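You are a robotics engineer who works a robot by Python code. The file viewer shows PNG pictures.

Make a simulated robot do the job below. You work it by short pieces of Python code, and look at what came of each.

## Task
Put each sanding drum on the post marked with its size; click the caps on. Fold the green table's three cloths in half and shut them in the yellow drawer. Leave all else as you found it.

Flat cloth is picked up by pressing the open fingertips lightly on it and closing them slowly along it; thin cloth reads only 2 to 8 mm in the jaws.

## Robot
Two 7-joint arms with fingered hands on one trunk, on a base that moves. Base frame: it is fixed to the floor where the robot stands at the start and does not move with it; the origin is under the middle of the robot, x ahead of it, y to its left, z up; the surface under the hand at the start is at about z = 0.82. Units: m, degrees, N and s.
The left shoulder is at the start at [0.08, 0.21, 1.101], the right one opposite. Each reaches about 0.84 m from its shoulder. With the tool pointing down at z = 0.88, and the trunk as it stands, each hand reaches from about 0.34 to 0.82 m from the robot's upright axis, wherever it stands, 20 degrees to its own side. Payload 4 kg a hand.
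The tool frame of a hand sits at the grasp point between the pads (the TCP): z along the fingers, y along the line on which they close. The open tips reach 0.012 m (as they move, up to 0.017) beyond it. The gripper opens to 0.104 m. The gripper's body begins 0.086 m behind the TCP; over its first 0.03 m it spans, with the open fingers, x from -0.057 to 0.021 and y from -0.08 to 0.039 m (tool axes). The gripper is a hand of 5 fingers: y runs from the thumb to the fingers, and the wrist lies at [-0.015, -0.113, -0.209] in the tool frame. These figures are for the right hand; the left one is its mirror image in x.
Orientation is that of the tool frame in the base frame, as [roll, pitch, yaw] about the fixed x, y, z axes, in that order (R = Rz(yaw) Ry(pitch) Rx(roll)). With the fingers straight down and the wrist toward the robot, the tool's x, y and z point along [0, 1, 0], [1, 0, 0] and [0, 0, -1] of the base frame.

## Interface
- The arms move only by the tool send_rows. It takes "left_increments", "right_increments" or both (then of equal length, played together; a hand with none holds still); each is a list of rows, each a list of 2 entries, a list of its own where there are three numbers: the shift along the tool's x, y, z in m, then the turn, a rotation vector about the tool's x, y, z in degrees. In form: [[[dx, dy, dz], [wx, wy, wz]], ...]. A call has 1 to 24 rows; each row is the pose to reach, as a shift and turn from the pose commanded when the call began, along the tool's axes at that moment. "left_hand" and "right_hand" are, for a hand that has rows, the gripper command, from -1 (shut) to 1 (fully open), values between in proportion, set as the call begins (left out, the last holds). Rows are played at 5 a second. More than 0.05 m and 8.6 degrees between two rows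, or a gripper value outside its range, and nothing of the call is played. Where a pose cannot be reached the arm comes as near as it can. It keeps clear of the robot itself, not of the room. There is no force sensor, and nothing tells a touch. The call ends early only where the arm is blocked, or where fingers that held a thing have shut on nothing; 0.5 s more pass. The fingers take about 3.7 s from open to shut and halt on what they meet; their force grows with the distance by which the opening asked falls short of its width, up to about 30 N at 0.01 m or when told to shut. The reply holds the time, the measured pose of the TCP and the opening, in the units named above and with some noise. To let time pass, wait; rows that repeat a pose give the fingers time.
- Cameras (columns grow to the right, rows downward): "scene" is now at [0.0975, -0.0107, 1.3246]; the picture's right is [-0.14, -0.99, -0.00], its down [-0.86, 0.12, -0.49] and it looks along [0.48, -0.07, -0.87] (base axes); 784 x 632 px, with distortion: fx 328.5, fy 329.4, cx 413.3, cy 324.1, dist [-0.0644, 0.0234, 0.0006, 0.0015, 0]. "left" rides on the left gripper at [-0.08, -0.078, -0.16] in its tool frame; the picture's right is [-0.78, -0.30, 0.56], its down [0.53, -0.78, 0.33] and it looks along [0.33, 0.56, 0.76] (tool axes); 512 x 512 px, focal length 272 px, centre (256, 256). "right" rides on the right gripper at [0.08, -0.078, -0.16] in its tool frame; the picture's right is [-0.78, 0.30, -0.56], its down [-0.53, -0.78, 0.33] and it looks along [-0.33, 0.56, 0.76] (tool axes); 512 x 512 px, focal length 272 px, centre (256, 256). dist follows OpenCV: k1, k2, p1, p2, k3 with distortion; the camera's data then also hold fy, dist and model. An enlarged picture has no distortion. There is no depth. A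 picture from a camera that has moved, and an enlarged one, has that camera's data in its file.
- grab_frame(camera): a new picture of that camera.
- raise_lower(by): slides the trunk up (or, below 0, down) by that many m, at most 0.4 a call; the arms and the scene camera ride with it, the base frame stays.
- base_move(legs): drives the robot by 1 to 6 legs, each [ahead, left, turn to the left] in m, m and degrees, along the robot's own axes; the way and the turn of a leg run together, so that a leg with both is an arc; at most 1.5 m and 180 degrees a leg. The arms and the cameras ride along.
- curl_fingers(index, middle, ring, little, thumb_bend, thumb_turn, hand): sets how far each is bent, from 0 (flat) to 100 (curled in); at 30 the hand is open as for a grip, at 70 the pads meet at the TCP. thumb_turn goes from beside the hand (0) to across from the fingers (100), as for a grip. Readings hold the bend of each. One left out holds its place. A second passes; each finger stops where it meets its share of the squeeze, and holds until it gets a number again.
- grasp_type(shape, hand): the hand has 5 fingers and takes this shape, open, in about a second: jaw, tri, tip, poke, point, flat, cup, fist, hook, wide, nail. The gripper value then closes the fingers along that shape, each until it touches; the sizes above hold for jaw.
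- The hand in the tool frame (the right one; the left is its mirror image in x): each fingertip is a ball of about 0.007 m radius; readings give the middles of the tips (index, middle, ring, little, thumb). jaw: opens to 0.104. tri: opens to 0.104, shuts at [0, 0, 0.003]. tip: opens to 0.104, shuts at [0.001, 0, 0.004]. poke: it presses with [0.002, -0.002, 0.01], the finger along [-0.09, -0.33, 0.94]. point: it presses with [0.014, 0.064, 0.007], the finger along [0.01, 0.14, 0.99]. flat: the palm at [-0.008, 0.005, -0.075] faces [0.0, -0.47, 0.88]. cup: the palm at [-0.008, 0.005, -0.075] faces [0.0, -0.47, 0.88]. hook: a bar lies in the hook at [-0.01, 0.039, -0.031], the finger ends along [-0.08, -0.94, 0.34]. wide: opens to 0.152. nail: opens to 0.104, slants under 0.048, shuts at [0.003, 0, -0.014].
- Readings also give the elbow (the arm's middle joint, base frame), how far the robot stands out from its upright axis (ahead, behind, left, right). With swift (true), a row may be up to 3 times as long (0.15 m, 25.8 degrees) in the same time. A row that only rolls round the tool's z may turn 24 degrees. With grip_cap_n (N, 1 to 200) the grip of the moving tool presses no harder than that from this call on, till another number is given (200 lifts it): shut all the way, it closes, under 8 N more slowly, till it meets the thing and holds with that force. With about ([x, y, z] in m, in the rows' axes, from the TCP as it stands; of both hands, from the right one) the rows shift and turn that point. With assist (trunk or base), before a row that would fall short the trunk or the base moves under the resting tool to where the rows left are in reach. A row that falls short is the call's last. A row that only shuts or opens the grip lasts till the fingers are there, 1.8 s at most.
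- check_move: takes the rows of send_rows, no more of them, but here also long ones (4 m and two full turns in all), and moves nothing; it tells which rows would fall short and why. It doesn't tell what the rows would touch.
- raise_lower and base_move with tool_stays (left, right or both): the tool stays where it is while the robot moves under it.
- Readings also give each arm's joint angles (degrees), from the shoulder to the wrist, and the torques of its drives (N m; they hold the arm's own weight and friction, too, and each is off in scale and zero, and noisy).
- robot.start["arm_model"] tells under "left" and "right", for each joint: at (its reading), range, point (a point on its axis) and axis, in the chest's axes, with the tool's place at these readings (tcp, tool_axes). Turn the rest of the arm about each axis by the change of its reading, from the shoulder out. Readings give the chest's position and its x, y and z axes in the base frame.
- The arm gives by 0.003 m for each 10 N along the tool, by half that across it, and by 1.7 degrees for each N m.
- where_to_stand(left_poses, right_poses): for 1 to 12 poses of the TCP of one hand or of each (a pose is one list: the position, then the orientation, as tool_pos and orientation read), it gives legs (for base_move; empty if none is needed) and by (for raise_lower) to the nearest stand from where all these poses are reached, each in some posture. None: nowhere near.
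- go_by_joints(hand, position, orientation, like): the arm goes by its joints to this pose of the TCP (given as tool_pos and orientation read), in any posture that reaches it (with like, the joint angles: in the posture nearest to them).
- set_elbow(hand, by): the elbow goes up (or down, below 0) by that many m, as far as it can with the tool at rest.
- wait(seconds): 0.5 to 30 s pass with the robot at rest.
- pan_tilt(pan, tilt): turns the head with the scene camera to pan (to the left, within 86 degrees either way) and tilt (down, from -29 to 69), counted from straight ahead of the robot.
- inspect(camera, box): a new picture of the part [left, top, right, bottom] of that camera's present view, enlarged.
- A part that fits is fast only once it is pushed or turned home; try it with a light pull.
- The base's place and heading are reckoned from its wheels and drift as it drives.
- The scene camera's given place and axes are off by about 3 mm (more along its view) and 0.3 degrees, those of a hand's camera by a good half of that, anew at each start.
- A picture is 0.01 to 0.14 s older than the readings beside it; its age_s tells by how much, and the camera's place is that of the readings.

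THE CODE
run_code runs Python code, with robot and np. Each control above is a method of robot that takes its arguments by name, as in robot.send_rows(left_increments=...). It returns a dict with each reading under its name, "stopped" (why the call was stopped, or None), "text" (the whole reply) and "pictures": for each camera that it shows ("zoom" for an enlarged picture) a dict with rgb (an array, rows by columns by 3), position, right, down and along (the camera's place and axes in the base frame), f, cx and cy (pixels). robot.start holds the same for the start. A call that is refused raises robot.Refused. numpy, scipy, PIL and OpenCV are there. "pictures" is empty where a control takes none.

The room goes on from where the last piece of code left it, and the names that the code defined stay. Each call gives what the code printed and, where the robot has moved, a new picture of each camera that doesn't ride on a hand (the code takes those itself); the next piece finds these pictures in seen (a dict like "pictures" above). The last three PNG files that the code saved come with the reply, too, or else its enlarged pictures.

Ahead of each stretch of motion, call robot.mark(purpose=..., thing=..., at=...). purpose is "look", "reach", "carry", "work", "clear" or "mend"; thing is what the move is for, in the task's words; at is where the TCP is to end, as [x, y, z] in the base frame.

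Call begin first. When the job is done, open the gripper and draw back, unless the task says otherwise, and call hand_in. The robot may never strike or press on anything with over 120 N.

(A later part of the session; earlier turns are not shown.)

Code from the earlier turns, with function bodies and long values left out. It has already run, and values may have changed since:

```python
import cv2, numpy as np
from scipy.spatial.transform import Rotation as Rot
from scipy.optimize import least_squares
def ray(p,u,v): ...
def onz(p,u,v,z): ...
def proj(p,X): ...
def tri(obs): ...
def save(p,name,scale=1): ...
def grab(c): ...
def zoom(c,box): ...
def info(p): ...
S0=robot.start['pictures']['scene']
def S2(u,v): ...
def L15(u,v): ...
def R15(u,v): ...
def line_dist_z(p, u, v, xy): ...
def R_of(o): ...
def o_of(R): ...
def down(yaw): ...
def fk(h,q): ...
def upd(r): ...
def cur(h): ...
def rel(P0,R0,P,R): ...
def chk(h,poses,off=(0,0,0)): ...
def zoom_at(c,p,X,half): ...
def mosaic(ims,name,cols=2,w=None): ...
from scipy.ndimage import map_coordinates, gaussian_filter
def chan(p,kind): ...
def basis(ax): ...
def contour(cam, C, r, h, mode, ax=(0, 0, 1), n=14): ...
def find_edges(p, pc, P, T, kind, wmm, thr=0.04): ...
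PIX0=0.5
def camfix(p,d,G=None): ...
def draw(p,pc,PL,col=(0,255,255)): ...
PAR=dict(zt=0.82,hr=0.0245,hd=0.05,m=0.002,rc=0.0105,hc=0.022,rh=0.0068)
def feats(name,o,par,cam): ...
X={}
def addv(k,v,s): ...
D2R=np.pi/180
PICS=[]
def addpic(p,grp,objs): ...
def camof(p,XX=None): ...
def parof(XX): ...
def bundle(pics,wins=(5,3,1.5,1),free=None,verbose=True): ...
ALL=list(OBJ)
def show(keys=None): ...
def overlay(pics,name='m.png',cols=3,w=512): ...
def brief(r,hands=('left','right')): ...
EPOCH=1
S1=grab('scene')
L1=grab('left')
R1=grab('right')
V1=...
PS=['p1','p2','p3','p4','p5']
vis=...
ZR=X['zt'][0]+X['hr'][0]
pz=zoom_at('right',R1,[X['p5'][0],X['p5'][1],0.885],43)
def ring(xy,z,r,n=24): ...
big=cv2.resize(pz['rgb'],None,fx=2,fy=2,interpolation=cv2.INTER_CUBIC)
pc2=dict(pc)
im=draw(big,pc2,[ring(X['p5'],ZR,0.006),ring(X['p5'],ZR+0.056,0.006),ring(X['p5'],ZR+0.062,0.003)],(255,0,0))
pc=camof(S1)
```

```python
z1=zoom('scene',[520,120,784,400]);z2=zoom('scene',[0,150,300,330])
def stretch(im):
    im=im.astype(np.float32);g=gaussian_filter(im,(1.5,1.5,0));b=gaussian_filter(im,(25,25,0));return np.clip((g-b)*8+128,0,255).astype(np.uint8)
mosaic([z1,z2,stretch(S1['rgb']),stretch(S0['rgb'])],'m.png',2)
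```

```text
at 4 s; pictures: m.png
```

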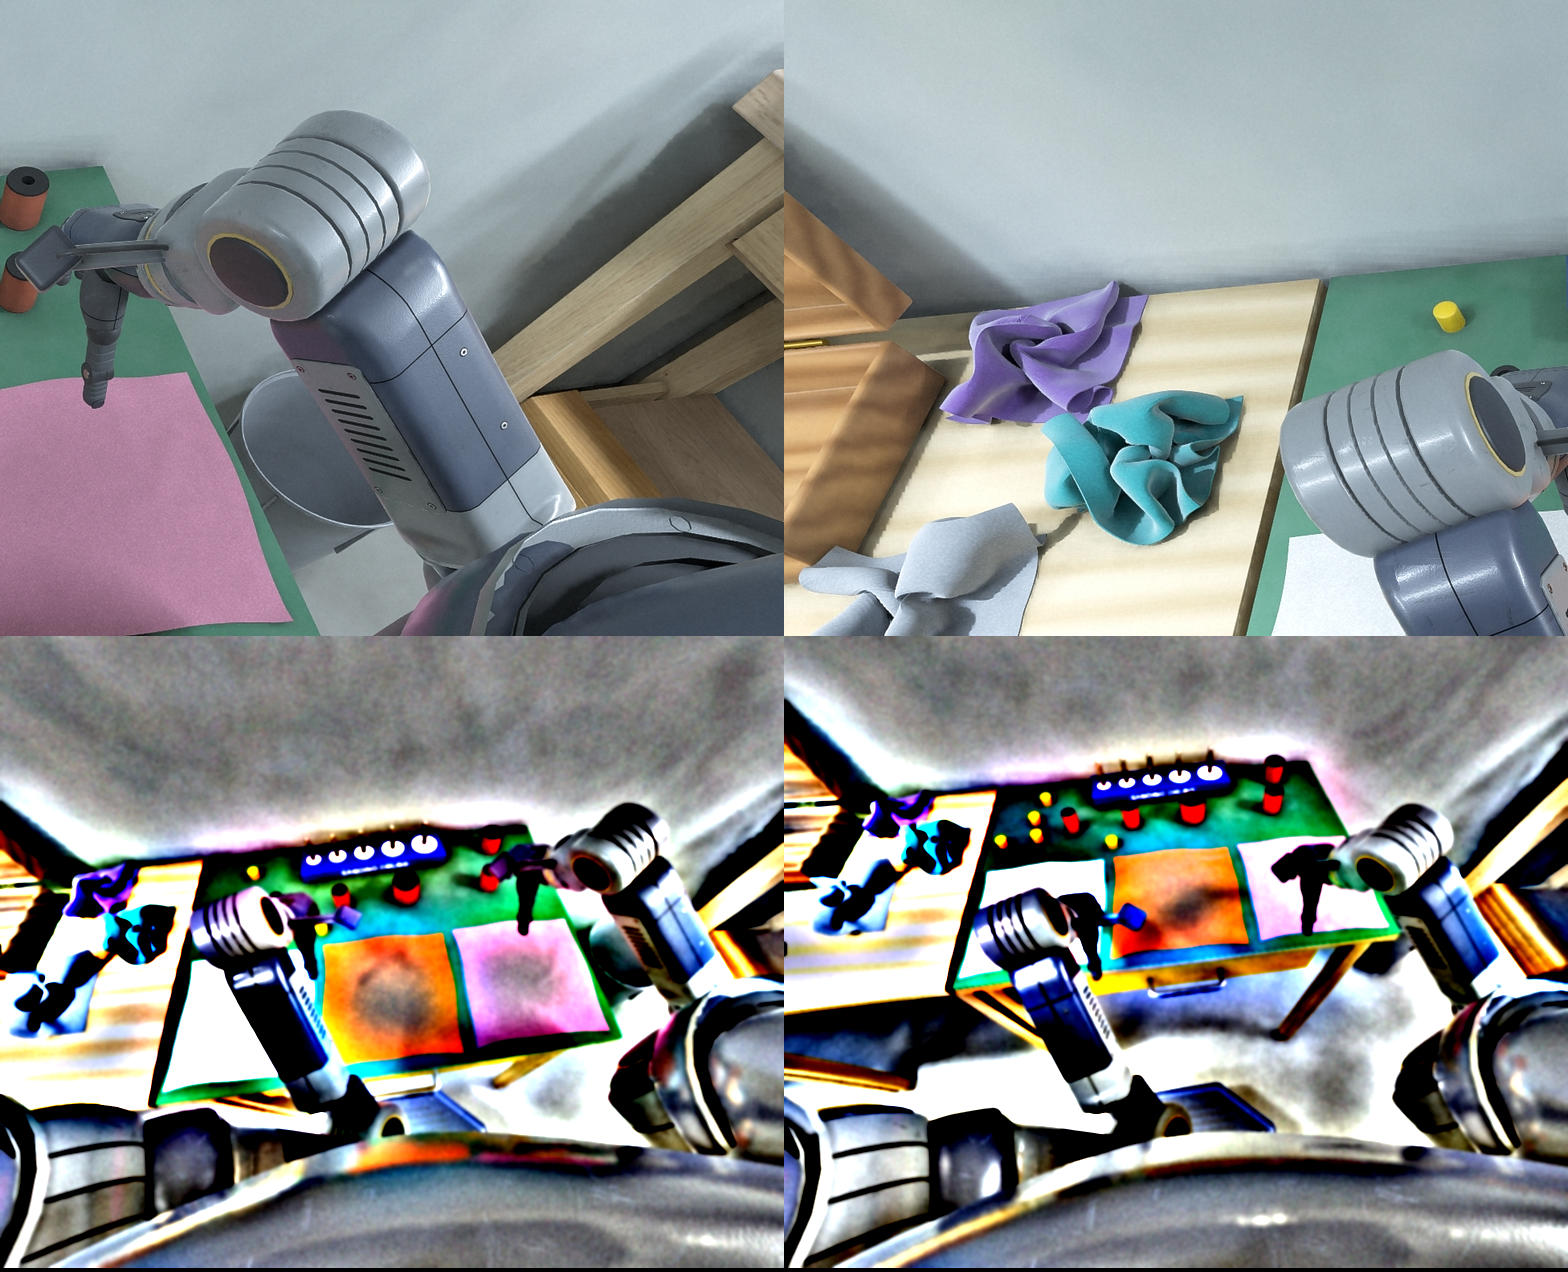

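```python
print('wall/floor?',[onz(z1,222,405,z) for z in (0,0.08)])
print('shelf post foot?',[onz(z1,500,385,z) for z in (0,0.3)])
S0['cam']='scene'
# vertical post seen from two stands: intersect the two azimuths
def az_int(a,b):
    (o1,d1),(o2,d2)=ray(*a),ray(*b);t=np.linalg.solve(np.stack([d1[:2],-d2[:2]],1),o2[:2]-o1[:2]);return o1+t[0]*d1,o2+t[1]*d2
print(az_int((S0,735,187),(z1,640,262)),az_int((S0,735,213),(z1,640,322)))
print('shelf board corner',tri([(S0,712,247),(z1,575,392)]))
```

```text
wall/floor? [array([ 1.0752, -1.0252,  0.    ]), array([ 1.0291, -0.9687,  0.08  ])]
shelf post foot? [array([ 1.0353, -1.6977,  0.    ]), array([ 0.871 , -1.3411,  0.3   ])]
(array([ 0.7617, -1.064 ,  0.7086]), array([ 0.7617, -1.064 ,  0.7599])) (array([ 0.7098, -1.0791,  0.6554]), array([ 0.7098, -1.0791,  0.7091]))
shelf board corner (array([ 0.7597, -1.2524,  0.441 ]), [0.02003912342118842, 0.0200391234211884])
at 4 s; pictures: none, as the robot has not moved
```

```python
from scipy.spatial.transform import Slerp
from scipy.interpolate import interp1d
CMD={}
def gval(w): return float(np.clip(2*w/0.104-1,-1,1))
def make_path(P0,R0,wps,v=0.04,wmax=7.5,blend=0.03,nmin=2,vend=None,n=None):
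    Ps=[np.array(P0,float)]+[np.array(w[0],float) for w in wps];Rs=[R0]+[w[1] for w in wps]
    rot=Rot.from_matrix(np.array(Rs))
    seg=[max(np.linalg.norm(Ps[i+1]-Ps[i]),(rot[i].inv()*rot[i+1]).magnitude()/D2R*v/wmax,1e-6) for i in range(len(wps))]
    s=np.r_[0,np.cumsum(seg)];L=s[-1];fP=interp1d(s,np.array(Ps),axis=0);sl=Slerp(s,rot)
    def at(x):
        x=min(max(x,0),L);p=fP(x)
        for i in range(1,len(s)-1):
            b=min(blend,0.5*seg[i-1],0.5*seg[i])
            if abs(x-s[i])<b:
                t=(x-s[i]+b)/(2*b);p=(1-t)**2*fP(s[i]-b)+2*t*(1-t)*Ps[i]+t*t*fP(s[i]+b)
        return p,sl(x).as_matrix()
    def prof(n):
        i=np.arange(n);w=np.minimum(1,np.minimum((i+1)/2.5,(n-i)/3.0));return w/w.sum()*L
    if n is None:
        n=nmin
        while prof(n).max()>v: n+=1
    return [at(x) for x in np.cumsum(prof(n))]
def play(paths,grips={},base='meas',quiet=False,**kw):
    n=max(len(p) for p in paths.values());paths={h:p+[p[-1]]*(n-len(p)) for h,p in paths.items()}
    B={h:(cur(h) if base=='meas' or h not in CMD else CMD[h]) for h in paths}
    k=-(-n//24);cuts=np.linspace(0,n,k+1).round().astype(int)
    for a,b in zip(cuts[:-1],cuts[1:]):
        args=dict(kw)
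        for h,p in paths.items():
            args[h+'_increments']=[rel(*B[h],P,R) for P,R in p[a:b]]
            if h in grips and a==0: args[h+'_hand']=grips[h]
        r=upd(robot.send_rows(**args))
        for h,p in paths.items(): B[h]=p[b-1];CMD[h]=p[b-1]
        if r['stopped']:
            print('STOPPED',r['stopped']);
            for h in paths: CMD.pop(h,None)
            break
    if not quiet: brief(r,list(paths))
    return r
def start_of(h,base): return cur(h) if base=='meas' or h not in CMD else CMD[h]
def move(h,wps,grip=None,base='meas',hold=0,quiet=False,cap=None,**kw):
    p=make_path(*start_of(h,base),wps,**kw);p=p+[p[-1]]*hold
    ex={} if cap is None else dict(grip_cap_n=cap)
    return play({h:p},{} if grip is None else {h:grip},base,quiet,**ex)
def grip(h,g,rows=1,cap=None,quiet=False):
    ex={} if cap is None else dict(grip_cap_n=cap)
    r=upd(robot.send_rows(**{h+'_increments':[[[0,0,0],[0,0,0]]]*rows,h+'_hand':g},**ex))
    if not quiet: brief(r,[h]);print('  tips',r[h+'_fingertips'],r[h+'_bend'])
    return r
def mark(purpose,thing,at): robot.mark(purpose=purpose,thing=thing,at=[round(float(a),4) for a in at])
d=X['d3']
mark('reach','38 mm sanding drum',[d[0],d[1]+0.002,0.86])
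r=upd(robot.grasp_type(shape='tri',hand='right'));print(r['right_fingertips'],r['right_bend'])
r=move('right',[([d[0]-0.02,d[1]+0.002,0.945],down(90)),([d[0],d[1]+0.002,0.905],down(90))],grip=gval(0.068))
print(r['right_fingertips'],r['right_bend'],list(r['pictures']))
R2=grab('right');save(R2,'r.png',1.5)
```

```text
[[0.009, 0.0584, 0.0023], [-0.0083, 0.0583, 0.0037], [-0.025, -0.0076, -0.052], [-0.037, -0.0087, -0.0575], [0.0005, -0.0591, 0.0021]] [31.0, 30.0, 93.0, 93.0, 30.0, 97.0]
t 7.2 stopped None
  right [0.7556, -0.2794, 0.9061] [-179.9, -0.1, 90.1] w 0.0689 elb [0.403, -0.437, 1.0] q [48.7, 56.8, -65.4, 90.6, 37.8, -77.5, 26.4]
[[0.0092, 0.041, 0.0042], [-0.0084, 0.0405, 0.0034], [-0.0242, -0.0062, -0.0549], [-0.0357, -0.008, -0.0614], [-0.001, -0.0424, 0.0032]] [44.0, 44.0, 95.0, 96.0, 43.0, 99.0] []
at 7 s; pictures: scene, r.png
```

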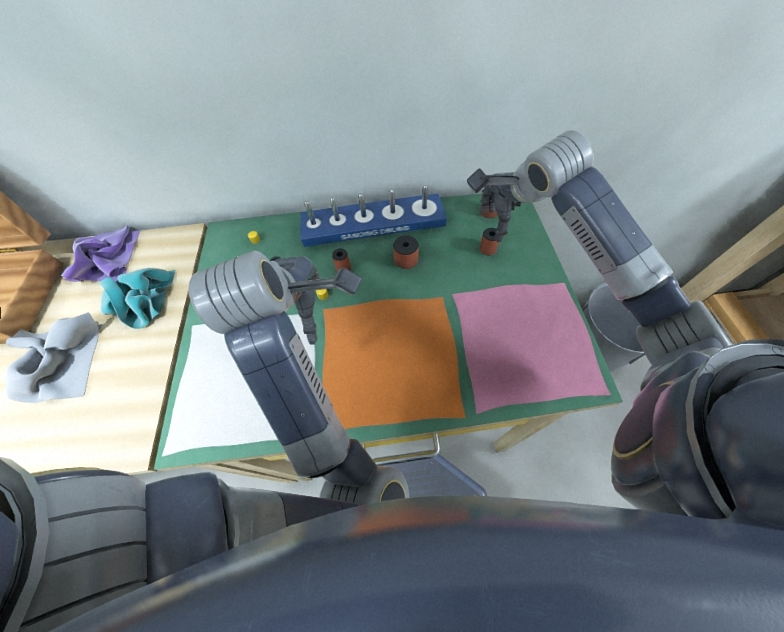

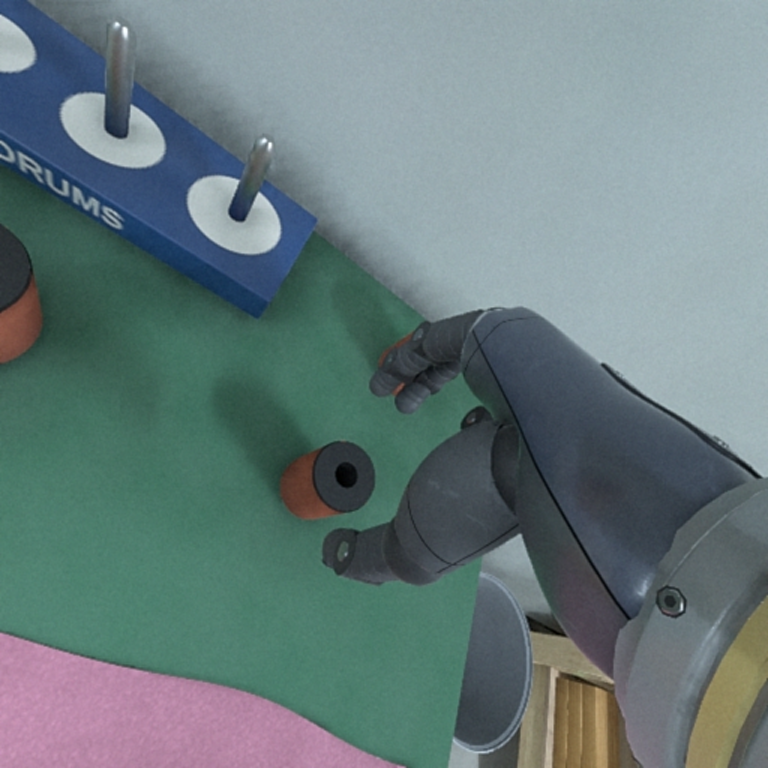

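```python
GN=[2]
def look(c,items,p=None):
    # items: list of (point, half, objs)
    p=p or grab(c);GN[0]+=1;out=[]
    for pt,half,objs in items:
        z=zoom_at(c,p,pt,half);addpic(z,'%d%s'%(GN[0],c),objs);out.append(z)
    return out
def P3(n,z): return np.array([X[n][0],X[n][1],z])
v=look('right',[(P3('d3',0.85),50,['d3']),([0.87,-0.11,0.86],100,['p4','p5'])])
sd=bundle(PICS,wins=(4,2,1),verbose=False);show(['zt','hr','d3','d4','d5','p3','p4','p5','cam_right','g_3right'])
overlay(v,cols=2)
```

```text
zt [819.6019] +- [1.41]
hr [28.3408] +- [0.15]
d3 [ 757.0829 -282.9807   19.3186] +- [1.25 1.09 0.06]
d4 [ 876.2611 -317.0069   22.8025] +- [1.5  1.22 0.07]
d5 [751.6621 -92.4905  26.8662] +- [1.21 0.92 0.08]
p3 [874.7898  -8.4488  21.7827] +- [1.46 1.05 0.07]
p4 [878.3965 -77.1495  25.2971] +- [1.46 1.02 0.08]
p5 [ 882.3813 -153.3458   29.3005] +- [1.47 1.05 0.09]
cam_right [ 0.4291 -0.3146 -0.2228 -2.613  -2.2724  1.2386] +- [0.89 0.85 1.23 1.2  0.98 1.37]
g_3right [-0.0793  0.0669  0.0307  0.0831 -0.0092  0.1073] +- [0.36 0.32 0.3  0.64 0.64 0.57]
at 7 s; pictures: m.png
```

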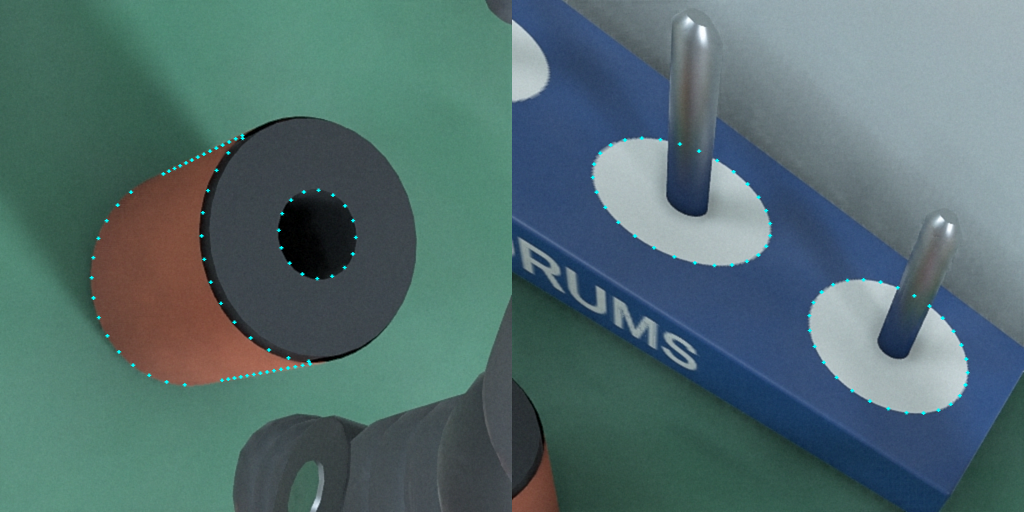

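```python
ZT=X['zt'][0]
def ztop(): return X['zt'][0]+X['hd'][0]
r=move('right',[(P3('d3',ztop()-0.009),down(90))],v=0.025,grip=gval(0.058))
r=grip('right',-1,cap=15)
R3=grab('right');z=zoom_at('right',R3,P3('d3',0.85),85);save(z,'r.png',1.5)
```

```text
t 8.0 stopped None
  right [0.7567, -0.2832, 0.8604] [-179.9, -0.1, 90.1] w 0.0546 elb [0.387, -0.432, 0.983] q [50.6, 52.4, -69.5, 87.9, 34.7, -70.9, 25.4]
t 9.9 stopped None
  right [0.7569, -0.2829, 0.8604] [-179.9, -0.1, 90.1] w 0.0294 elb [0.388, -0.432, 0.983] q [50.6, 52.4, -69.5, 87.9, 34.7, -71.0, 25.4]
  tips [[0.0077, 0.0201, 0.0039], [-0.0092, 0.0206, 0.003], [-0.026, -0.0073, -0.0615], [-0.0361, -0.0079, -0.0657], [0.0, -0.0237, 0.0028]] [60.0, 60.0, 99.0, 100.0, 58.0, 100.0]
at 10 s; pictures: scene, r.png
```

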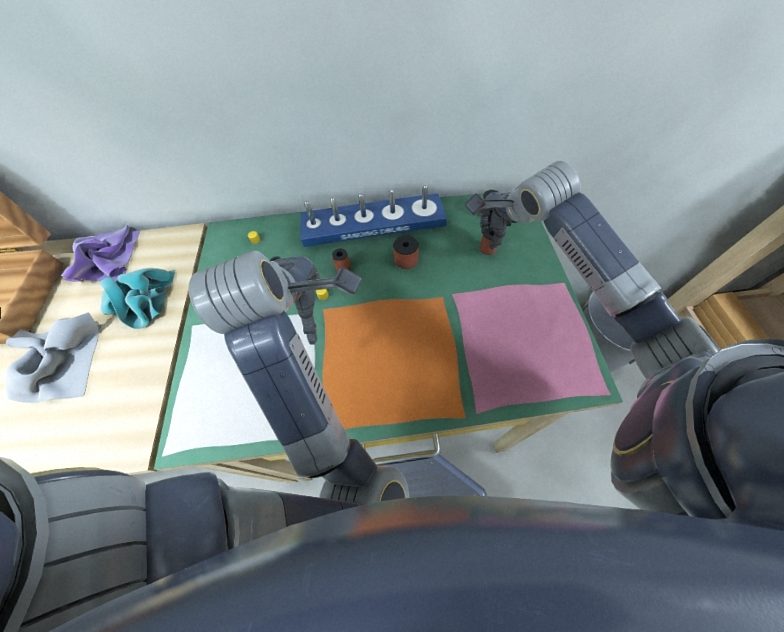

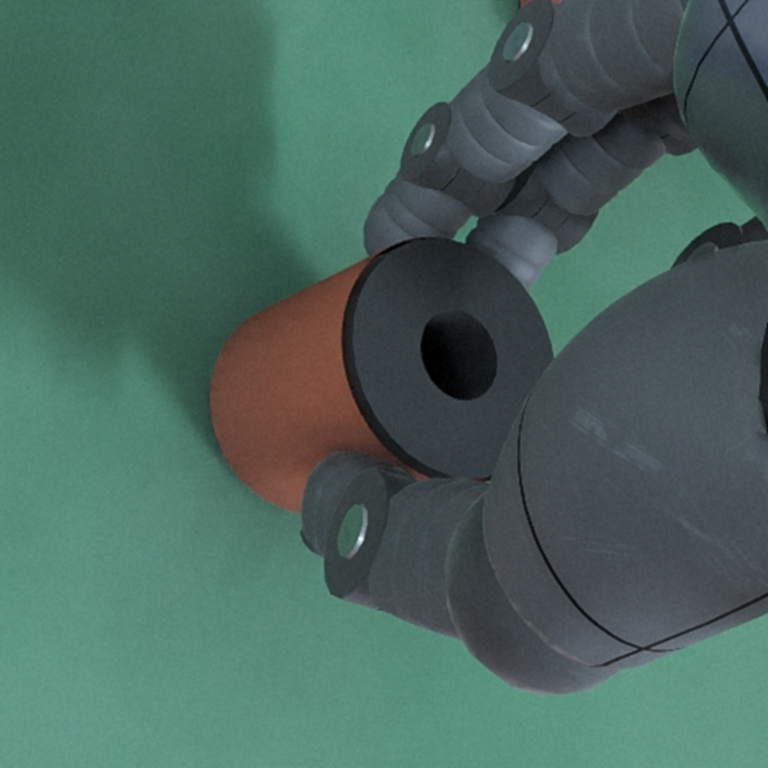

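```python
def held_feats(kind,r,B,ax,cam):
    par=parof(X)
    if kind=='d':
        a,b,w=basis(ax)
        return [contour(cam,B+w*par['m'],r,par['hd']-2*par['m'],'band',ax,n=24)+('red',),contour(cam,B,par['rh'],par['hd'],'disk',ax,n=12)+('drk',)]
    return [contour(cam,B,par['rc'],par['hc'],'solid',ax,n=20)+('yel',)]
def fit_held(pics,kind,r,B0,ax0=(0,0,1),wins=(4,2.5,1.5,0.8,0.6),sp=0.004,sa=0.15,name='m.png',fixz=None):
    x0=np.r_[B0,ax0[0]/ax0[2],ax0[1]/ax0[2]];x=x0.copy();S=np.array([sp,sp,fixz or sp,sa,sa])
    un=lambda x:(x[:3],np.array([x[3],x[4],1])/np.linalg.norm([x[3],x[4],1]))
    pcs=[camof(p) for p in pics]
    for w in wins:
        obs=[]
        for p,pc in zip(pics,pcs):
            for j,(P,T,k) in enumerate(held_feats(kind,r,*un(x),pc['position'])):
                if k=='drk' and w>2.6: continue
                e,nrm,ok,dep=find_edges(p,pc,P,T,k,w)
                if ok.sum()>3: obs.append((pc,j,e[ok],nrm[ok],ok,dep[ok]/p['f']))
        sig=0.00025*max(w,0.6)
        def res(x):
            return np.concatenate([((proj(pc,held_feats(kind,r,*un(x),pc['position'])[j][0][ok])-e)*nrm).sum(1)*sc/sig for pc,j,e,nrm,ok,sc in obs]+[(x-x0)/S])
        s=least_squares(res,x,loss='cauchy',f_scale=0.8,x_scale=[1e-3]*3+[.02]*2);x=s.x
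    rr=np.abs(s.fun[:-5])*sig;C=np.linalg.inv(s.jac.T@s.jac)
    B,ax=un(x);print('held: bottom',B,'tilt deg',np.degrees(x[3:]),'n',len(rr),'inl',int((rr<.0002).sum()),'sd',np.sqrt(np.diag(C))*[1e3,1e3,1e3,57,57])
    if name: mosaic([draw(p,pc,[f[0] for f in held_feats(kind,r,B,ax,pc['position'])]) for p,pc in zip(pics,pcs)],name,len(pics),600)
    return B,ax
z['grp']='x';z['ep']=EPOCH
B,ax=fit_held([z],'d',X['d3'][2],P3('d3',X['zt'][0]))
def in_tool(h,B,ax):
    P,R=cur(h);return R.T@(B-P),R.T@ax
HB=in_tool('right',B,ax);print(HB,P3('d3',X['zt'][0]))
```

```text
held: bottom [ 0.76   -0.2852  0.815 ] tilt deg [ 0.363  -0.8972] n 92 inl 66 sd [0.2182 0.1552 0.5628 0.1472 0.1967]
(array([-0.0024,  0.0032,  0.0454]), array([-0.0139,  0.0046, -0.9999])) [ 0.7571 -0.283   0.8196]
at 10 s; pictures: m.png
```

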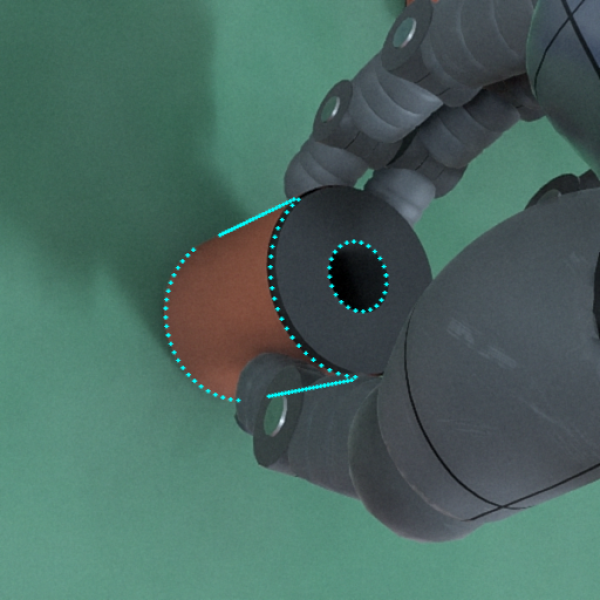

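```python
_fe0=find_edges
def find_edges(p,pc,P,T,kind,wmm,thr=0.04):
    e,nrm,ok,dep=_fe0(p,pc,P,T,kind,wmm,thr)
    if '_f' not in p: p['_f']=p['rgb'].astype(np.float32)
    im=p['_f'];t=np.stack([nrm[:,1],-nrm[:,0]],1);s=np.arange(-4,4.01,0.25)
    for it in range(2):
        pr=0
        for k in (-2,-1,0,1,2):
            q=e[:,None,:]+s[None,:,None]*nrm[:,None,:]+k*t[:,None,:]-PIX0
            pr=pr+np.stack([map_coordinates(im[...,c],[q[...,1],q[...,0]],order=1,mode='nearest') for c in range(3)],-1)/5
        ci=pr[:,:5].mean(1);co=pr[:,-5:].mean(1);d=ci-co;n2=(d*d).sum(1)+1e-6
        f=((pr-co[:,None])*d[:,None]).sum(2)/n2[:,None]
        off=np.clip(np.trapezoid(f[:,4:-4],s[4:-4],axis=1)-3,-2,2)
        e=e+off[:,None]*nrm
    ok=ok&(n2>100)&(np.abs(off)<0.7)
    return e,nrm,ok,dep
sd=bundle(PICS,wins=(2,1,1,0.8));show(list(PAR)+ALL+['cam_scene','cam_left','cam_right','ep0'])
B,ax=fit_held([z],'d',X['d3'][2],P3('d3',X['zt'][0]),name=None)
HB=in_tool('right',B,ax);print(HB,P3('d3',X['zt'][0]))
```

```text
win 2 n 2807 med |r| mm 0.04036474191645839
win 1 n 2796 med |r| mm 0.03563826139252323
win 1 n 2797 med |r| mm 0.03517083817898477
win 0.8 n 2798 med |r| mm 0.035158425412263876
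zt [819.537] +- [1.41]
hr [28.2591] +- [0.15]
hd [50.0017] +- [0.16]
m [1.9152] +- [0.05]
rc [10.9638] +- [0.04]
hc [19.6136] +- [0.09]
rh [6.9914] +- [0.03]
d1 [746.623  182.1693  13.5395] +- [1.31 1.21 0.06]
d2 [745.2019  48.0434  16.5489] +- [1.23 1.   0.06]
d3 [ 756.9274 -283.0449   19.5409] +- [1.25 1.09 0.07]
d4 [ 876.1236 -317.0729   23.0535] +- [1.5  1.22 0.07]
d5 [751.4389 -92.6011  27.0471] +- [1.21 0.92 0.08]
c1 [680.4763  93.9125   0.    ] +- [ 1.15  1.03 30.  ]
c2 [730.22   262.5855   0.    ] +- [ 1.34  1.38 30.  ]
c3 [722.7505 340.6635   0.    ] +- [ 1.4   1.57 30.  ]
c4 [793.0452 275.098    0.    ] +- [ 1.46  1.44 30.  ]
c5 [864.6577 256.0034   0.    ] +- [ 1.59  1.43 30.  ]
p1 [868.3514 109.8749  15.7342] +- [1.5  1.17 0.06]
p2 [871.3985  53.6516  18.7752] +- [1.48 1.1  0.07]
p3 [874.631   -8.5494  21.7673] +- [1.47 1.05 0.07]
p4 [878.2691 -77.2397  25.2856] +- [1.46 1.03 0.08]
p5 [ 882.2735 -153.4377   29.2887] +- [1.47 1.05 0.09]
cam_scene [ 0.5762  2.2975 -2.1221 -1.7943 -0.4459 -3.8283] +- [0.98 0.94 1.58 1.03 1.1  1.54]
cam_left [-0.2826 -0.4725  1.574  -3.79    4.88    1.7406] +- [0.87 0.85 1.21 1.2  0.97 1.39]
cam_right [ 0.3789 -0.2783 -0.2796 -2.9485 -2.0519  0.9415] +- [0.89 0.85 1.23 1.2  0.99 1.37]
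ep0 [-2.9762 -0.4227 -0.0239  0.0155  0.1636 -0.6891] +- [0.7  0.53 0.33 0.41 0.43 0.62]
held: bottom [ 0.76   -0.2854  0.8142] tilt deg [ 0.7214 -1.1054] n 91 inl 65 sd [0.2111 0.158  0.5795 0.157  0.1898]
(array([-0.0026,  0.0032,  0.0462]), array([-0.0176,  0.0108, -0.9998])) [ 0.7569 -0.283   0.8195]
at 10 s; pictures: none, as the robot has not moved
```

```python
B,ax=fit_held([z],'d',X['d3'][2],P3('d3',X['zt'][0]),name=None,fixz=0.00002)
pc=camof(z);pc2=dict(pc);pc2['f']*=2;pc2['cx']*=2;pc2['cy']*=2
big=cv2.resize(z['rgb'],None,fx=2,fy=2,interpolation=cv2.INTER_CUBIC)
im=draw(big,pc2,[f[0] for f in held_feats('d',X['d3'][2],B,ax,pc['position'])]+[contour(pc['position'],B,0.0192,0.05,'disk',ax,n=30)[0]])
save(im,'m.png');info({k:v for k,v in z.items() if k[0]!='_'})
```

```text
held: bottom [ 0.7576 -0.2839  0.8195] tilt deg [ 0.5272 -0.0184] n 83 inl 54 sd [0.1911 0.1272 0.0205 0.2349 0.1519]
{'position': array([ 0.6801, -0.2028,  1.0204]), 'right': array([ 0.2992, -0.7765,  0.5546]), 'down': array([-0.7756, -0.5365, -0.3326]), 'along': array([ 0.5558, -0.3306, -0.7627]), 'f': 818.1, 'cx': 295.2, 'cy': 90.4, 'age_s': 0.032, 'cam': 'right', 'grp': 'x', 'ep': 1} (512, 512, 3)
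at 10 s; pictures: m.png
```

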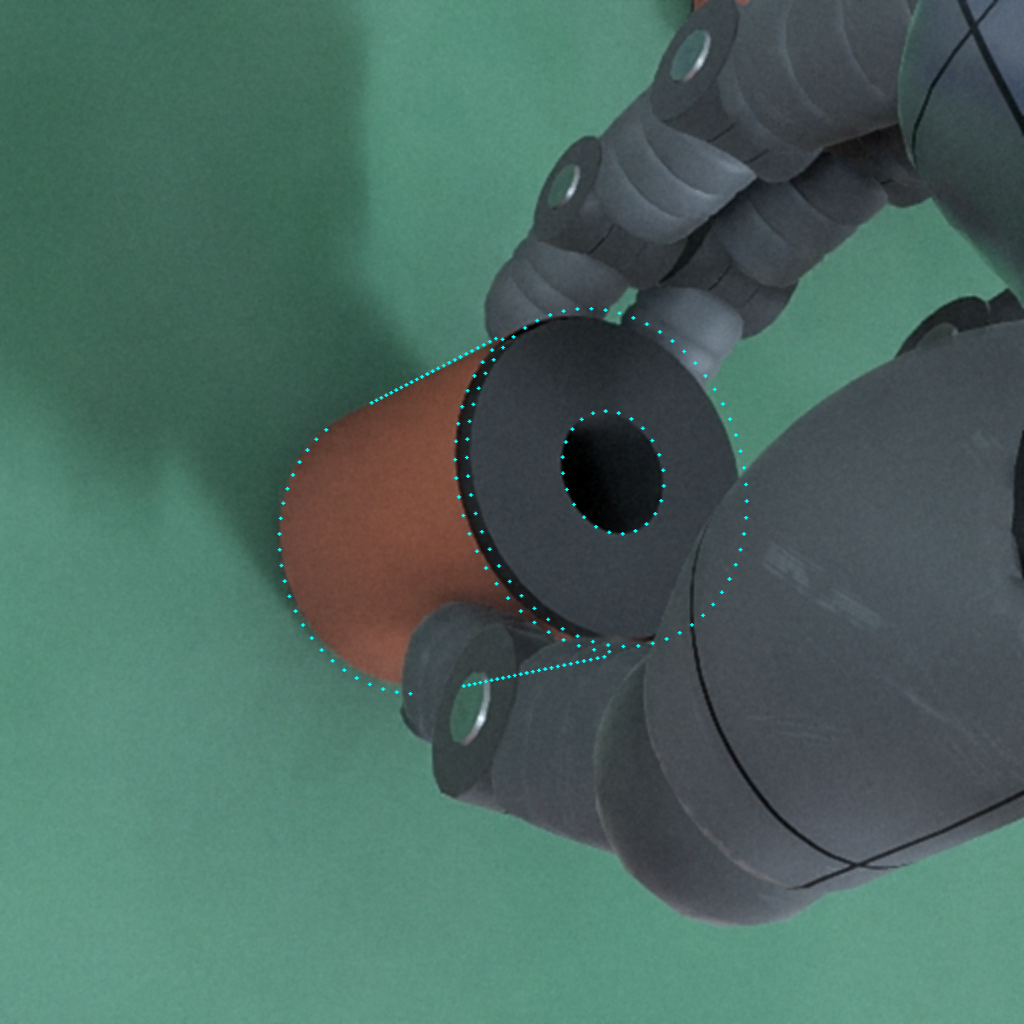

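```python
def bigdraw(p,PL,k=2):
    pc=camof(p);pc2=dict(pc);pc2['f']*=k;pc2['cx']*=k;pc2['cy']*=k
    return draw(cv2.resize(p['rgb'],None,fx=k,fy=k,interpolation=cv2.INTER_CUBIC),pc2,PL)
p=v[0];pc=camof(p);B=P3('d3',X['zt'][0])
save(bigdraw(p,[f[0] for f in held_feats('d',X['d3'][2],B,(0,0,1),pc['position'])]+[contour(pc['position'],B,0.0192,0.05,'disk',n=30)[0]]),'m.png')
for p in PICS:
    if 'd3' in p['objs']:
        pc=camof(p);P,T,k=feats('d3',X['d3'],parof(X),pc['position'])[0]
        e,nrm,ok,dep=find_edges(p,pc,P,T,k,1.5);rr=((proj(pc,P)-e)*nrm).sum(1)*dep/p['f']*1e3
        if ok.sum(): print(p['grp'],[np.round(np.median(rr[i:i+14][ok[i:i+14]]),2) if ok[i:i+14].any() else None for i in (0,14,28,42)])
```

```text
0scene [np.float64(0.01), np.float64(-0.03), np.float64(0.04), np.float64(-0.01)]
0right [None, np.float64(0.03), None, np.float64(-0.04)]
0right [np.float64(-0.03), np.float64(0.0), np.float64(-0.0), np.float64(0.0)]
1scene [np.float64(0.02), np.float64(0.01), np.float64(0.01), np.float64(-0.02)]
1right [np.float64(-0.08), np.float64(-0.02), np.float64(-0.04), np.float64(-0.04)]
3right [np.float64(-0.01), np.float64(-0.0), np.float64(0.0), np.float64(0.0)]
at 10 s; pictures: m.png
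```

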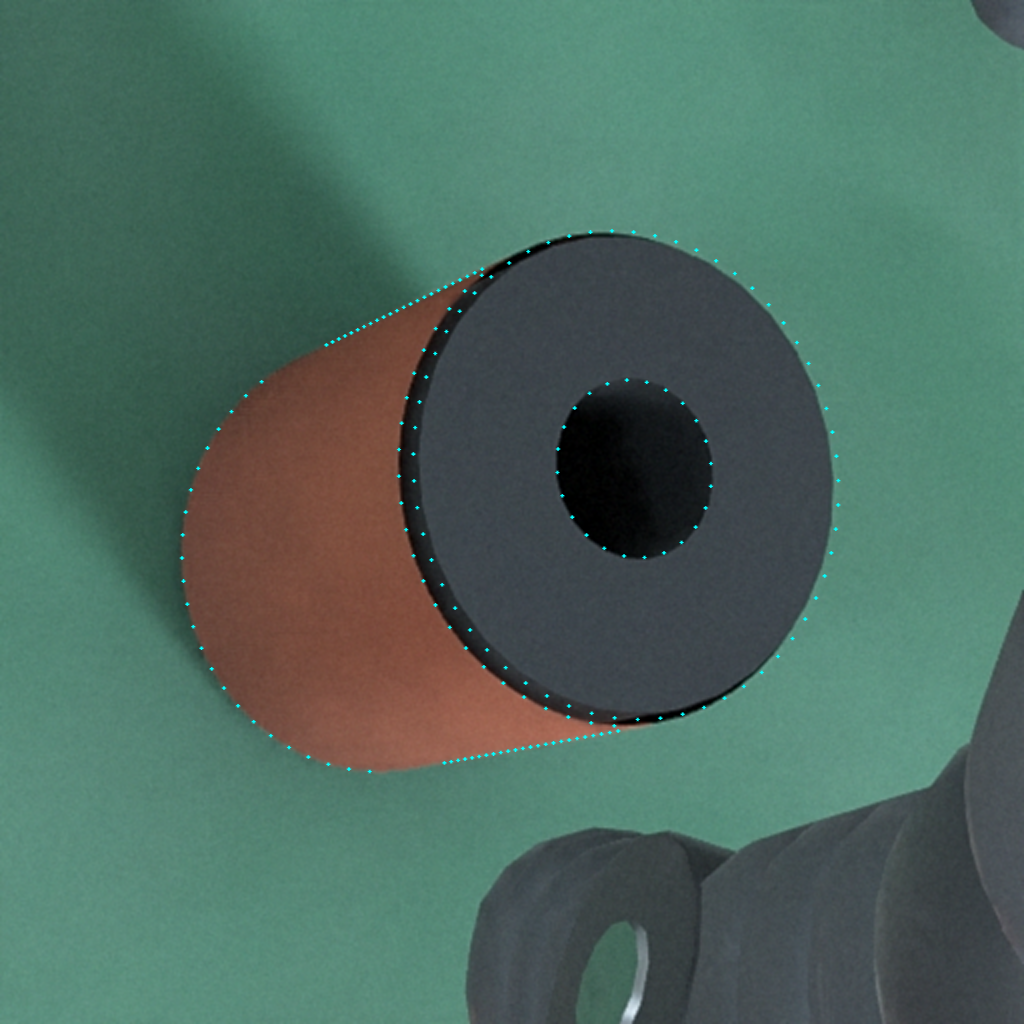

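```python
def held_feats(kind,r,B,ax,cam):
    par=parof(X)
    if kind=='d':
        a,b,w=basis(ax)
        return [contour(cam,B+w*par['m'],r,par['hd']-2*par['m'],'band',ax,n=24)+('red',),contour(cam,B,par['rh'],par['hd'],'disk',ax,n=12)+('drk',)]
    return [contour(cam,B,par['rc'],par['hc'],'solid',ax,n=20)+('yel',)]
R3=grab('right');S3=grab('scene')
vv=look('right',[([0.88,-0.15,0.85],70,['p5'])],R3)
sd=bundle(PICS,wins=(2,1),verbose=False);show(['g_%dright'%GN[0]])
za=zoom_at('right',R3,P3('d3',0.85),55);zs=zoom_at('scene',S3,P3('d3',0.85),53)
for q in (za,zs): q['grp']='x';q['ep']=1
B,ax=fit_held([za],'d',X['d3'][2],P3('d3',X['zt'][0]),name=None)
B,ax=fit_held([za,zs],'d',X['d3'][2],P3('d3',X['zt'][0]))
```

```text
g_4right [-0.0731  0.0412  0.0098  0.0262  0.0301  0.0364] +- [0.33 0.29 0.32 0.68 0.65 0.68]
held: bottom [ 0.7602 -0.2856  0.814 ] tilt deg [ 0.689  -0.9792] n 89 inl 64 sd [0.2001 0.1551 0.5835 0.1752 0.202 ]
held: bottom [ 0.7586 -0.2837  0.82  ] tilt deg [-0.8714 -0.0663] n 160 inl 89 sd [0.1095 0.0778 0.1907 0.1331 0.1114]
at 10 s; pictures: m.png
```

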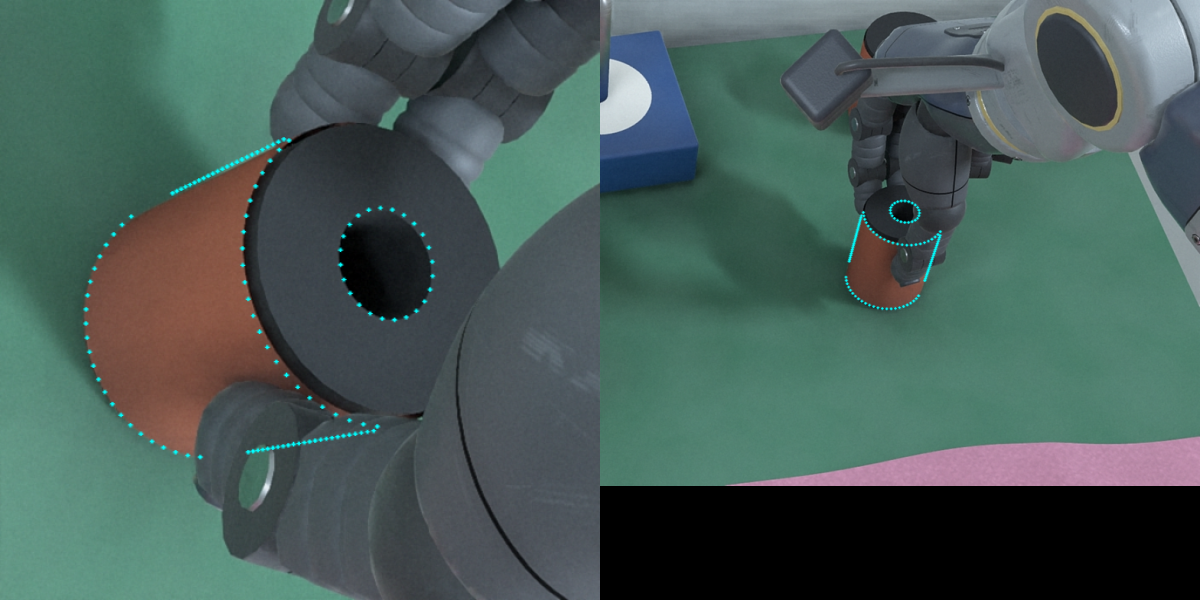

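```python
def held_feats(kind,r,B,ax,cam):
    par=parof(X)
    if kind=='d':
        a,b,w=basis(ax);n=24
        P,T=contour(cam,B+w*par['m'],r,0.016,'band',ax,n=n)
        return [(P[:3*n],T[:3*n],'red'),contour(cam,B,par['rh'],par['hd'],'disk',ax,n=16)+('drk',)]
    return [contour(cam,B,par['rc'],par['hc'],'solid',ax,n=20)+('yel',)]
B,ax=fit_held([za],'d',X['d3'][2],P3('d3',X['zt'][0]),name=None)
B,ax=fit_held([za,zs],'d',X['d3'][2],P3('d3',X['zt'][0]),name=None)
pc=camof(za)
save(bigdraw(za,[f[0] for f in held_feats('d',X['d3'][2],B,ax,pc['position'])]+[contour(pc['position'],B,0.0187,0.05,'disk',ax,n=30)[0]]),'m.png')
```

```text
held: bottom [ 0.7598 -0.2853  0.8152] tilt deg [ 0.2314 -1.1608] n 79 inl 57 sd [0.2401 0.1557 0.7235 0.2142 0.3677]
held: bottom [ 0.7587 -0.284   0.8196] tilt deg [-0.8495  0.1281] n 166 inl 86 sd [0.1391 0.0679 0.2713 0.1535 0.1598]
at 10 s; pictures: m.png
```

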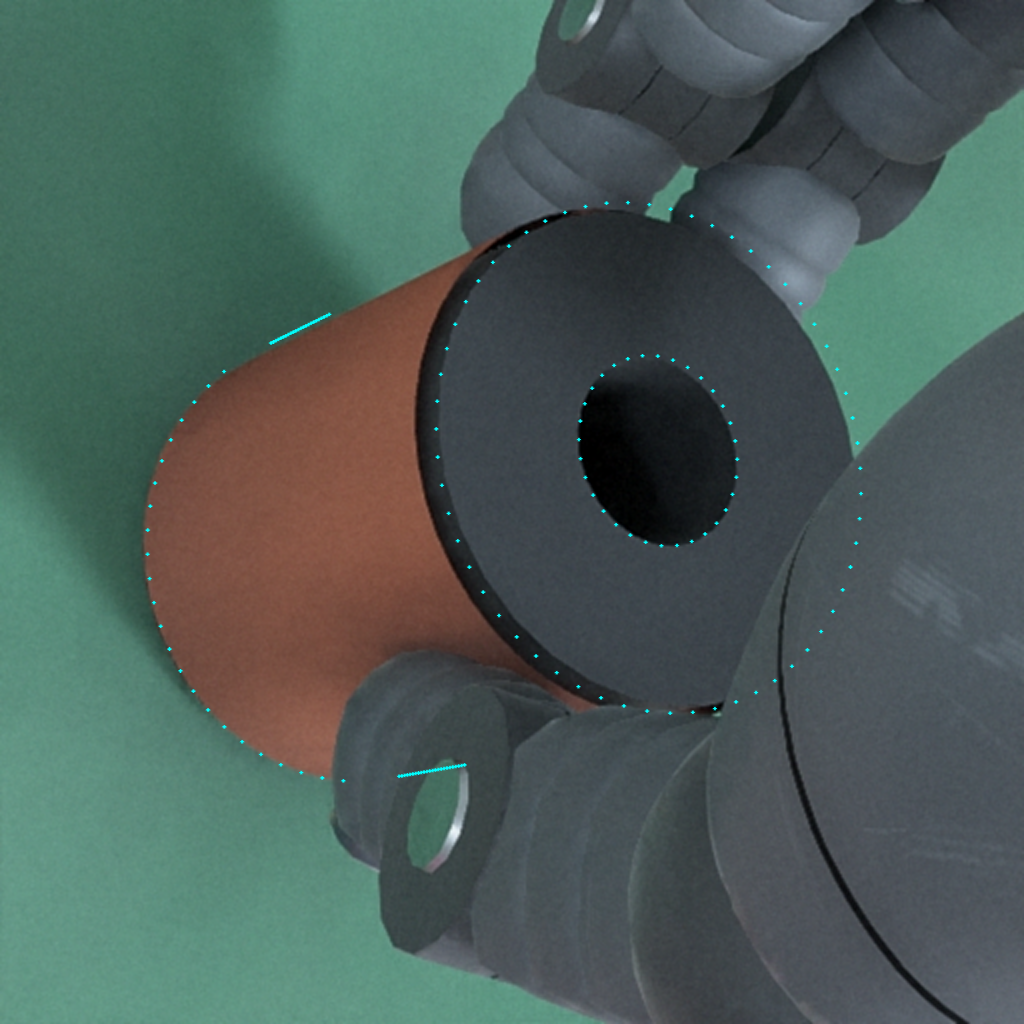

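```python
def ztip(): return X['zt'][0]+X['hr'][0]+0.062
def zrack(): return X['zt'][0]+X['hr'][0]
HB=in_tool('right',np.array([0.7583,-0.2839,X['zt'][0]]),np.array([0,0,1.]))
def tcp_for(B,R,hb): return np.array(B)-R@hb
Rr=down(110);T=tcp_for(P3('p3',ztip()+0.005),Rr,HB[0]);P0,_=cur('right')
mark('carry','39 mm sanding drum',tcp_for(P3('p3',zrack()),Rr,HB[0]))
r=move('right',[(P0+[0,0,0.07],down(90)),([0.82,-0.13,0.975],down(101)),(T+[0,0,0.02],Rr),(T,Rr)])
print(T)
def snap(h,pt,half=70,scene=True):
    p=grab(h);z=zoom_at(h,p,pt,half);z['grp']='x';z['ep']=EPOCH;out=[z]
    if scene:
        s=grab('scene');z=zoom_at('scene',s,pt,53);z['grp']='x';z['ep']=EPOCH;out.append(z)
    return p,out
p,zz=snap('right',P3('p3',ztip()),85);mosaic([p]+zz,'m.png',3,600)
```

```text
t 12.8 stopped None
  right [0.8743, -0.0077, 0.9549] [180.0, 0.2, 109.7] w 0.0296 elb [0.546, -0.25, 1.101] q [-1.4, 78.4, -59.6, 41.9, 47.5, -65.2, 18.9]
[ 0.8731 -0.008   0.9557]
at 13 s; pictures: scene, m.png
```

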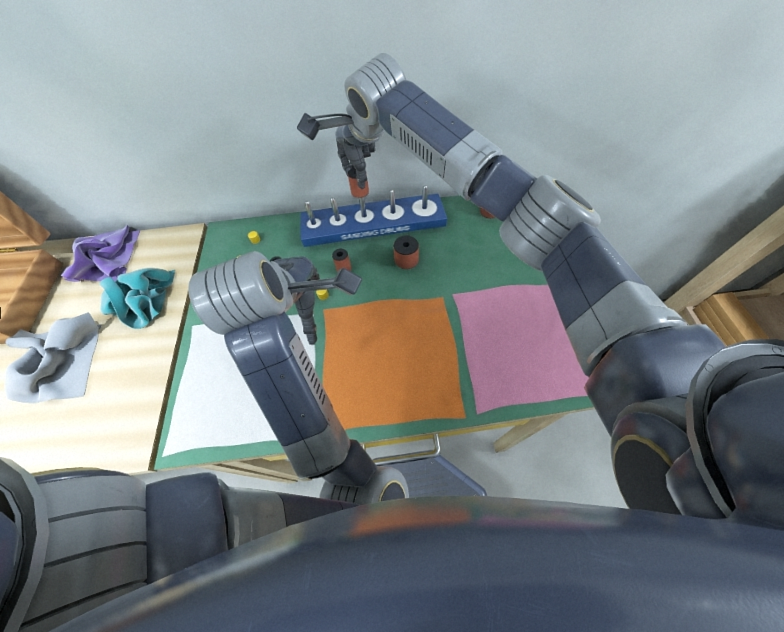

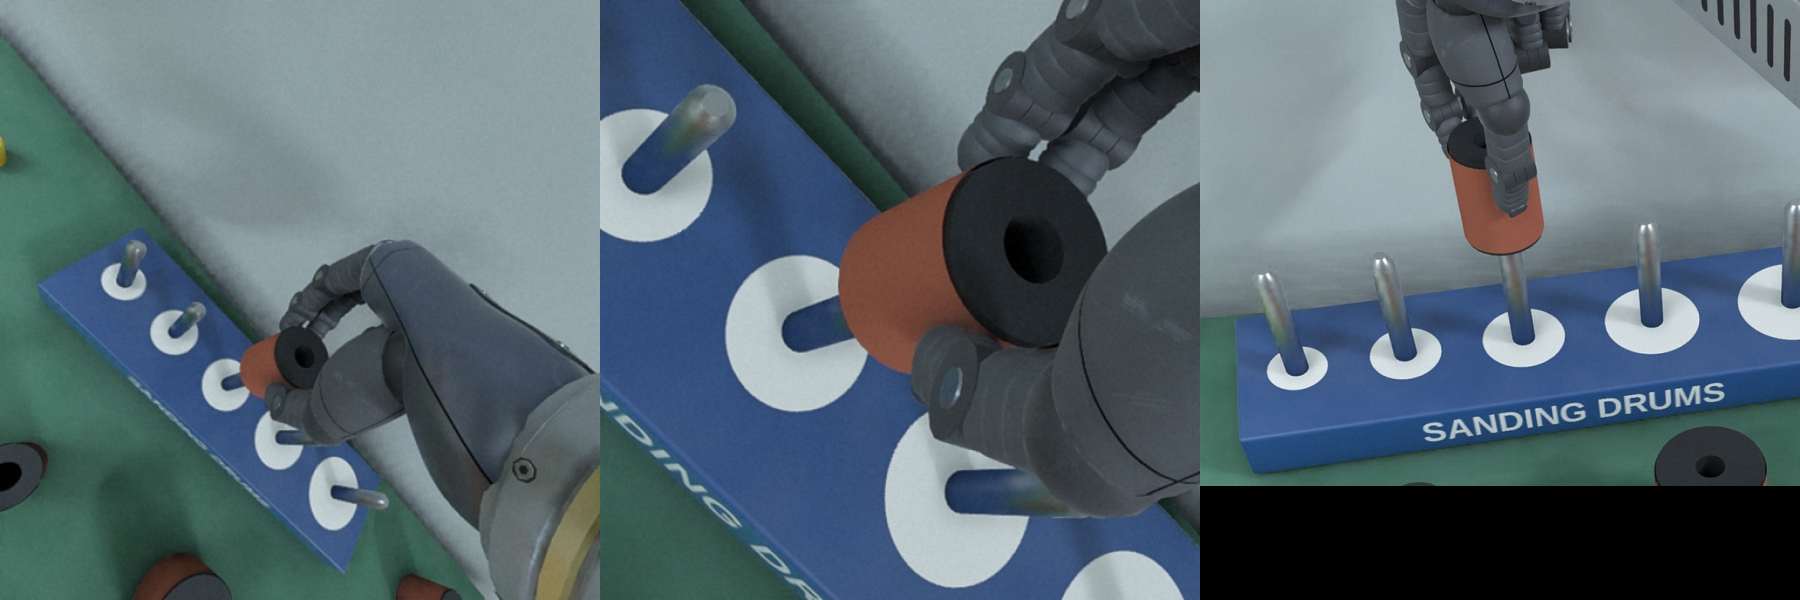

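```python
FREE=['p1','p2','p3','p4','p5']
def align(h,post,kind,r,hb,extra=[],half=85,other=False):
    P,R=cur(h);B0=P+R@hb[0];ax0=R@hb[1]
    ph=grab(h);ps=grab('scene')
    a=look(h,[(B0+[0,0,-0.005],half,FREE)]+extra,ph)
    s=look('scene',[(B0+[0,0,-0.025],53,FREE)],ps)
    pics=[a[0],s[0]]
    if other:
        o='left' if h=='right' else 'right'
        pics+=look(o,[(B0+[0,0,-0.02],60,FREE)])
    global sd
    sd=bundle(PICS,wins=(2,1),verbose=False)
    B,ax=fit_held(pics,kind,r,B0,ax0,sp=0.003)
    print('predicted',B0,'post',X[post][:2],'err mm',(B[:2]-X[post][:2])*1e3,'gap',(B[2]-ztip())*1e3,'zt',X['zt'])
    return in_tool(h,B,ax)
hb=align('right','p3','d',X['d3'][2],HB,extra=[([0.87,0.08,0.85],70,['p1','p2'])],other=True);print(hb,HB)
show(['zt','p3','cam_right','cam_scene'])
```

```text
held: bottom [ 0.8761 -0.0081  0.9146] tilt deg [-0.233   0.2597] n 229 inl 164 sd [0.1114 0.0293 0.0824 0.1616 0.0814]
predicted [ 0.8761 -0.0084  0.9139] post [ 0.8748 -0.0087] err mm [1.3715 0.596 ] gap 4.903747685023108 zt [0.8195]
(array([-0.0009,  0.0016,  0.0403]), array([ 0.0021, -0.0023, -1.    ])) (array([-0.0011,  0.0015,  0.041 ]), array([ 0.0017, -0.0017, -1.    ]))
zt [819.5104] +- [1.27]
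p3 [874.7568  -8.7455  21.7391] +- [1.22 0.94 0.05]
cam_right [ 0.3306 -0.4195 -0.2122 -3.4009 -1.9775  1.2187] +- [0.87 0.81 1.21 1.04 0.89 1.12]
cam_scene [ 0.3568  2.0838 -1.7897 -1.9418 -0.1268 -3.4525] +- [0.87 0.87 1.23 0.93 0.97 1.25]
at 13 s; pictures: m.png
```

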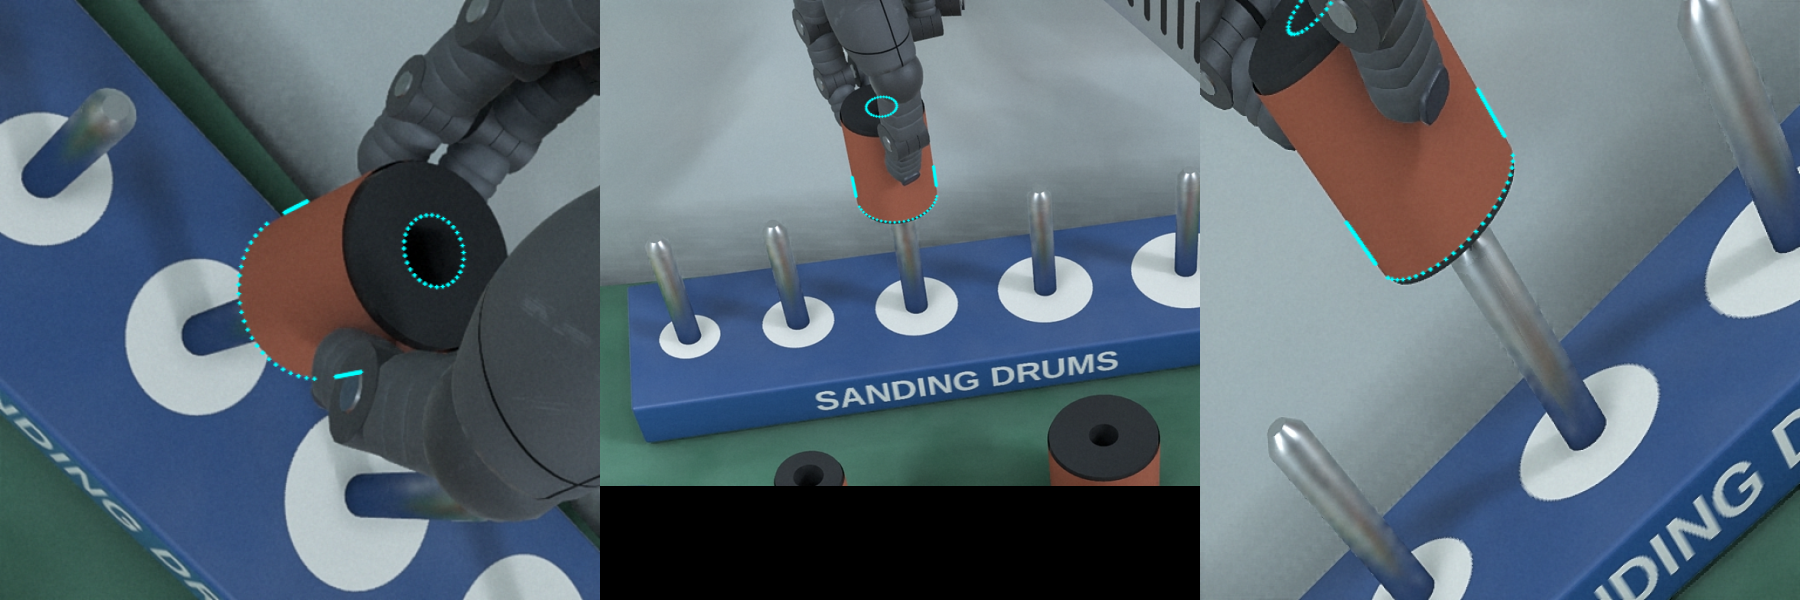

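```python
def upright(h,hb,yaw=None):
    # tool orientation near the present one that sets the held axis vertical
    P,R=cur(h)
    if yaw is not None: R=down(yaw)
    a=R@hb[1];v=np.cross(a,[0,0,1]);return Rot.from_rotvec(v).as_matrix()@R
def insert(h,post,hb):
    R=upright(h,hb)
    return move(h,[(tcp_for(P3(post,ztip()+0.001),R,hb[0]),R),(tcp_for(P3(post,zrack()+0.0005),R,hb[0]),R)],v=0.012,blend=0.002)
r=insert('right','p3',hb)
P,R=cur('right');print(P+R@hb[0],zrack())
p,zz=snap('right',P3('p3',0.88),85);mosaic(zz,'m.png',2,600)
```

```text
t 15.4 stopped None
  right [0.8734, -0.009, 0.8889] [179.9, 0.2, 109.7] w 0.0304 elb [0.536, -0.249, 1.068] q [-1.6, 71.8, -60.3, 40.5, 44.2, -58.4, 19.1]
[ 0.8753 -0.0094  0.8486] 0.8477361213690262
at 15 s; pictures: scene, m.png
```

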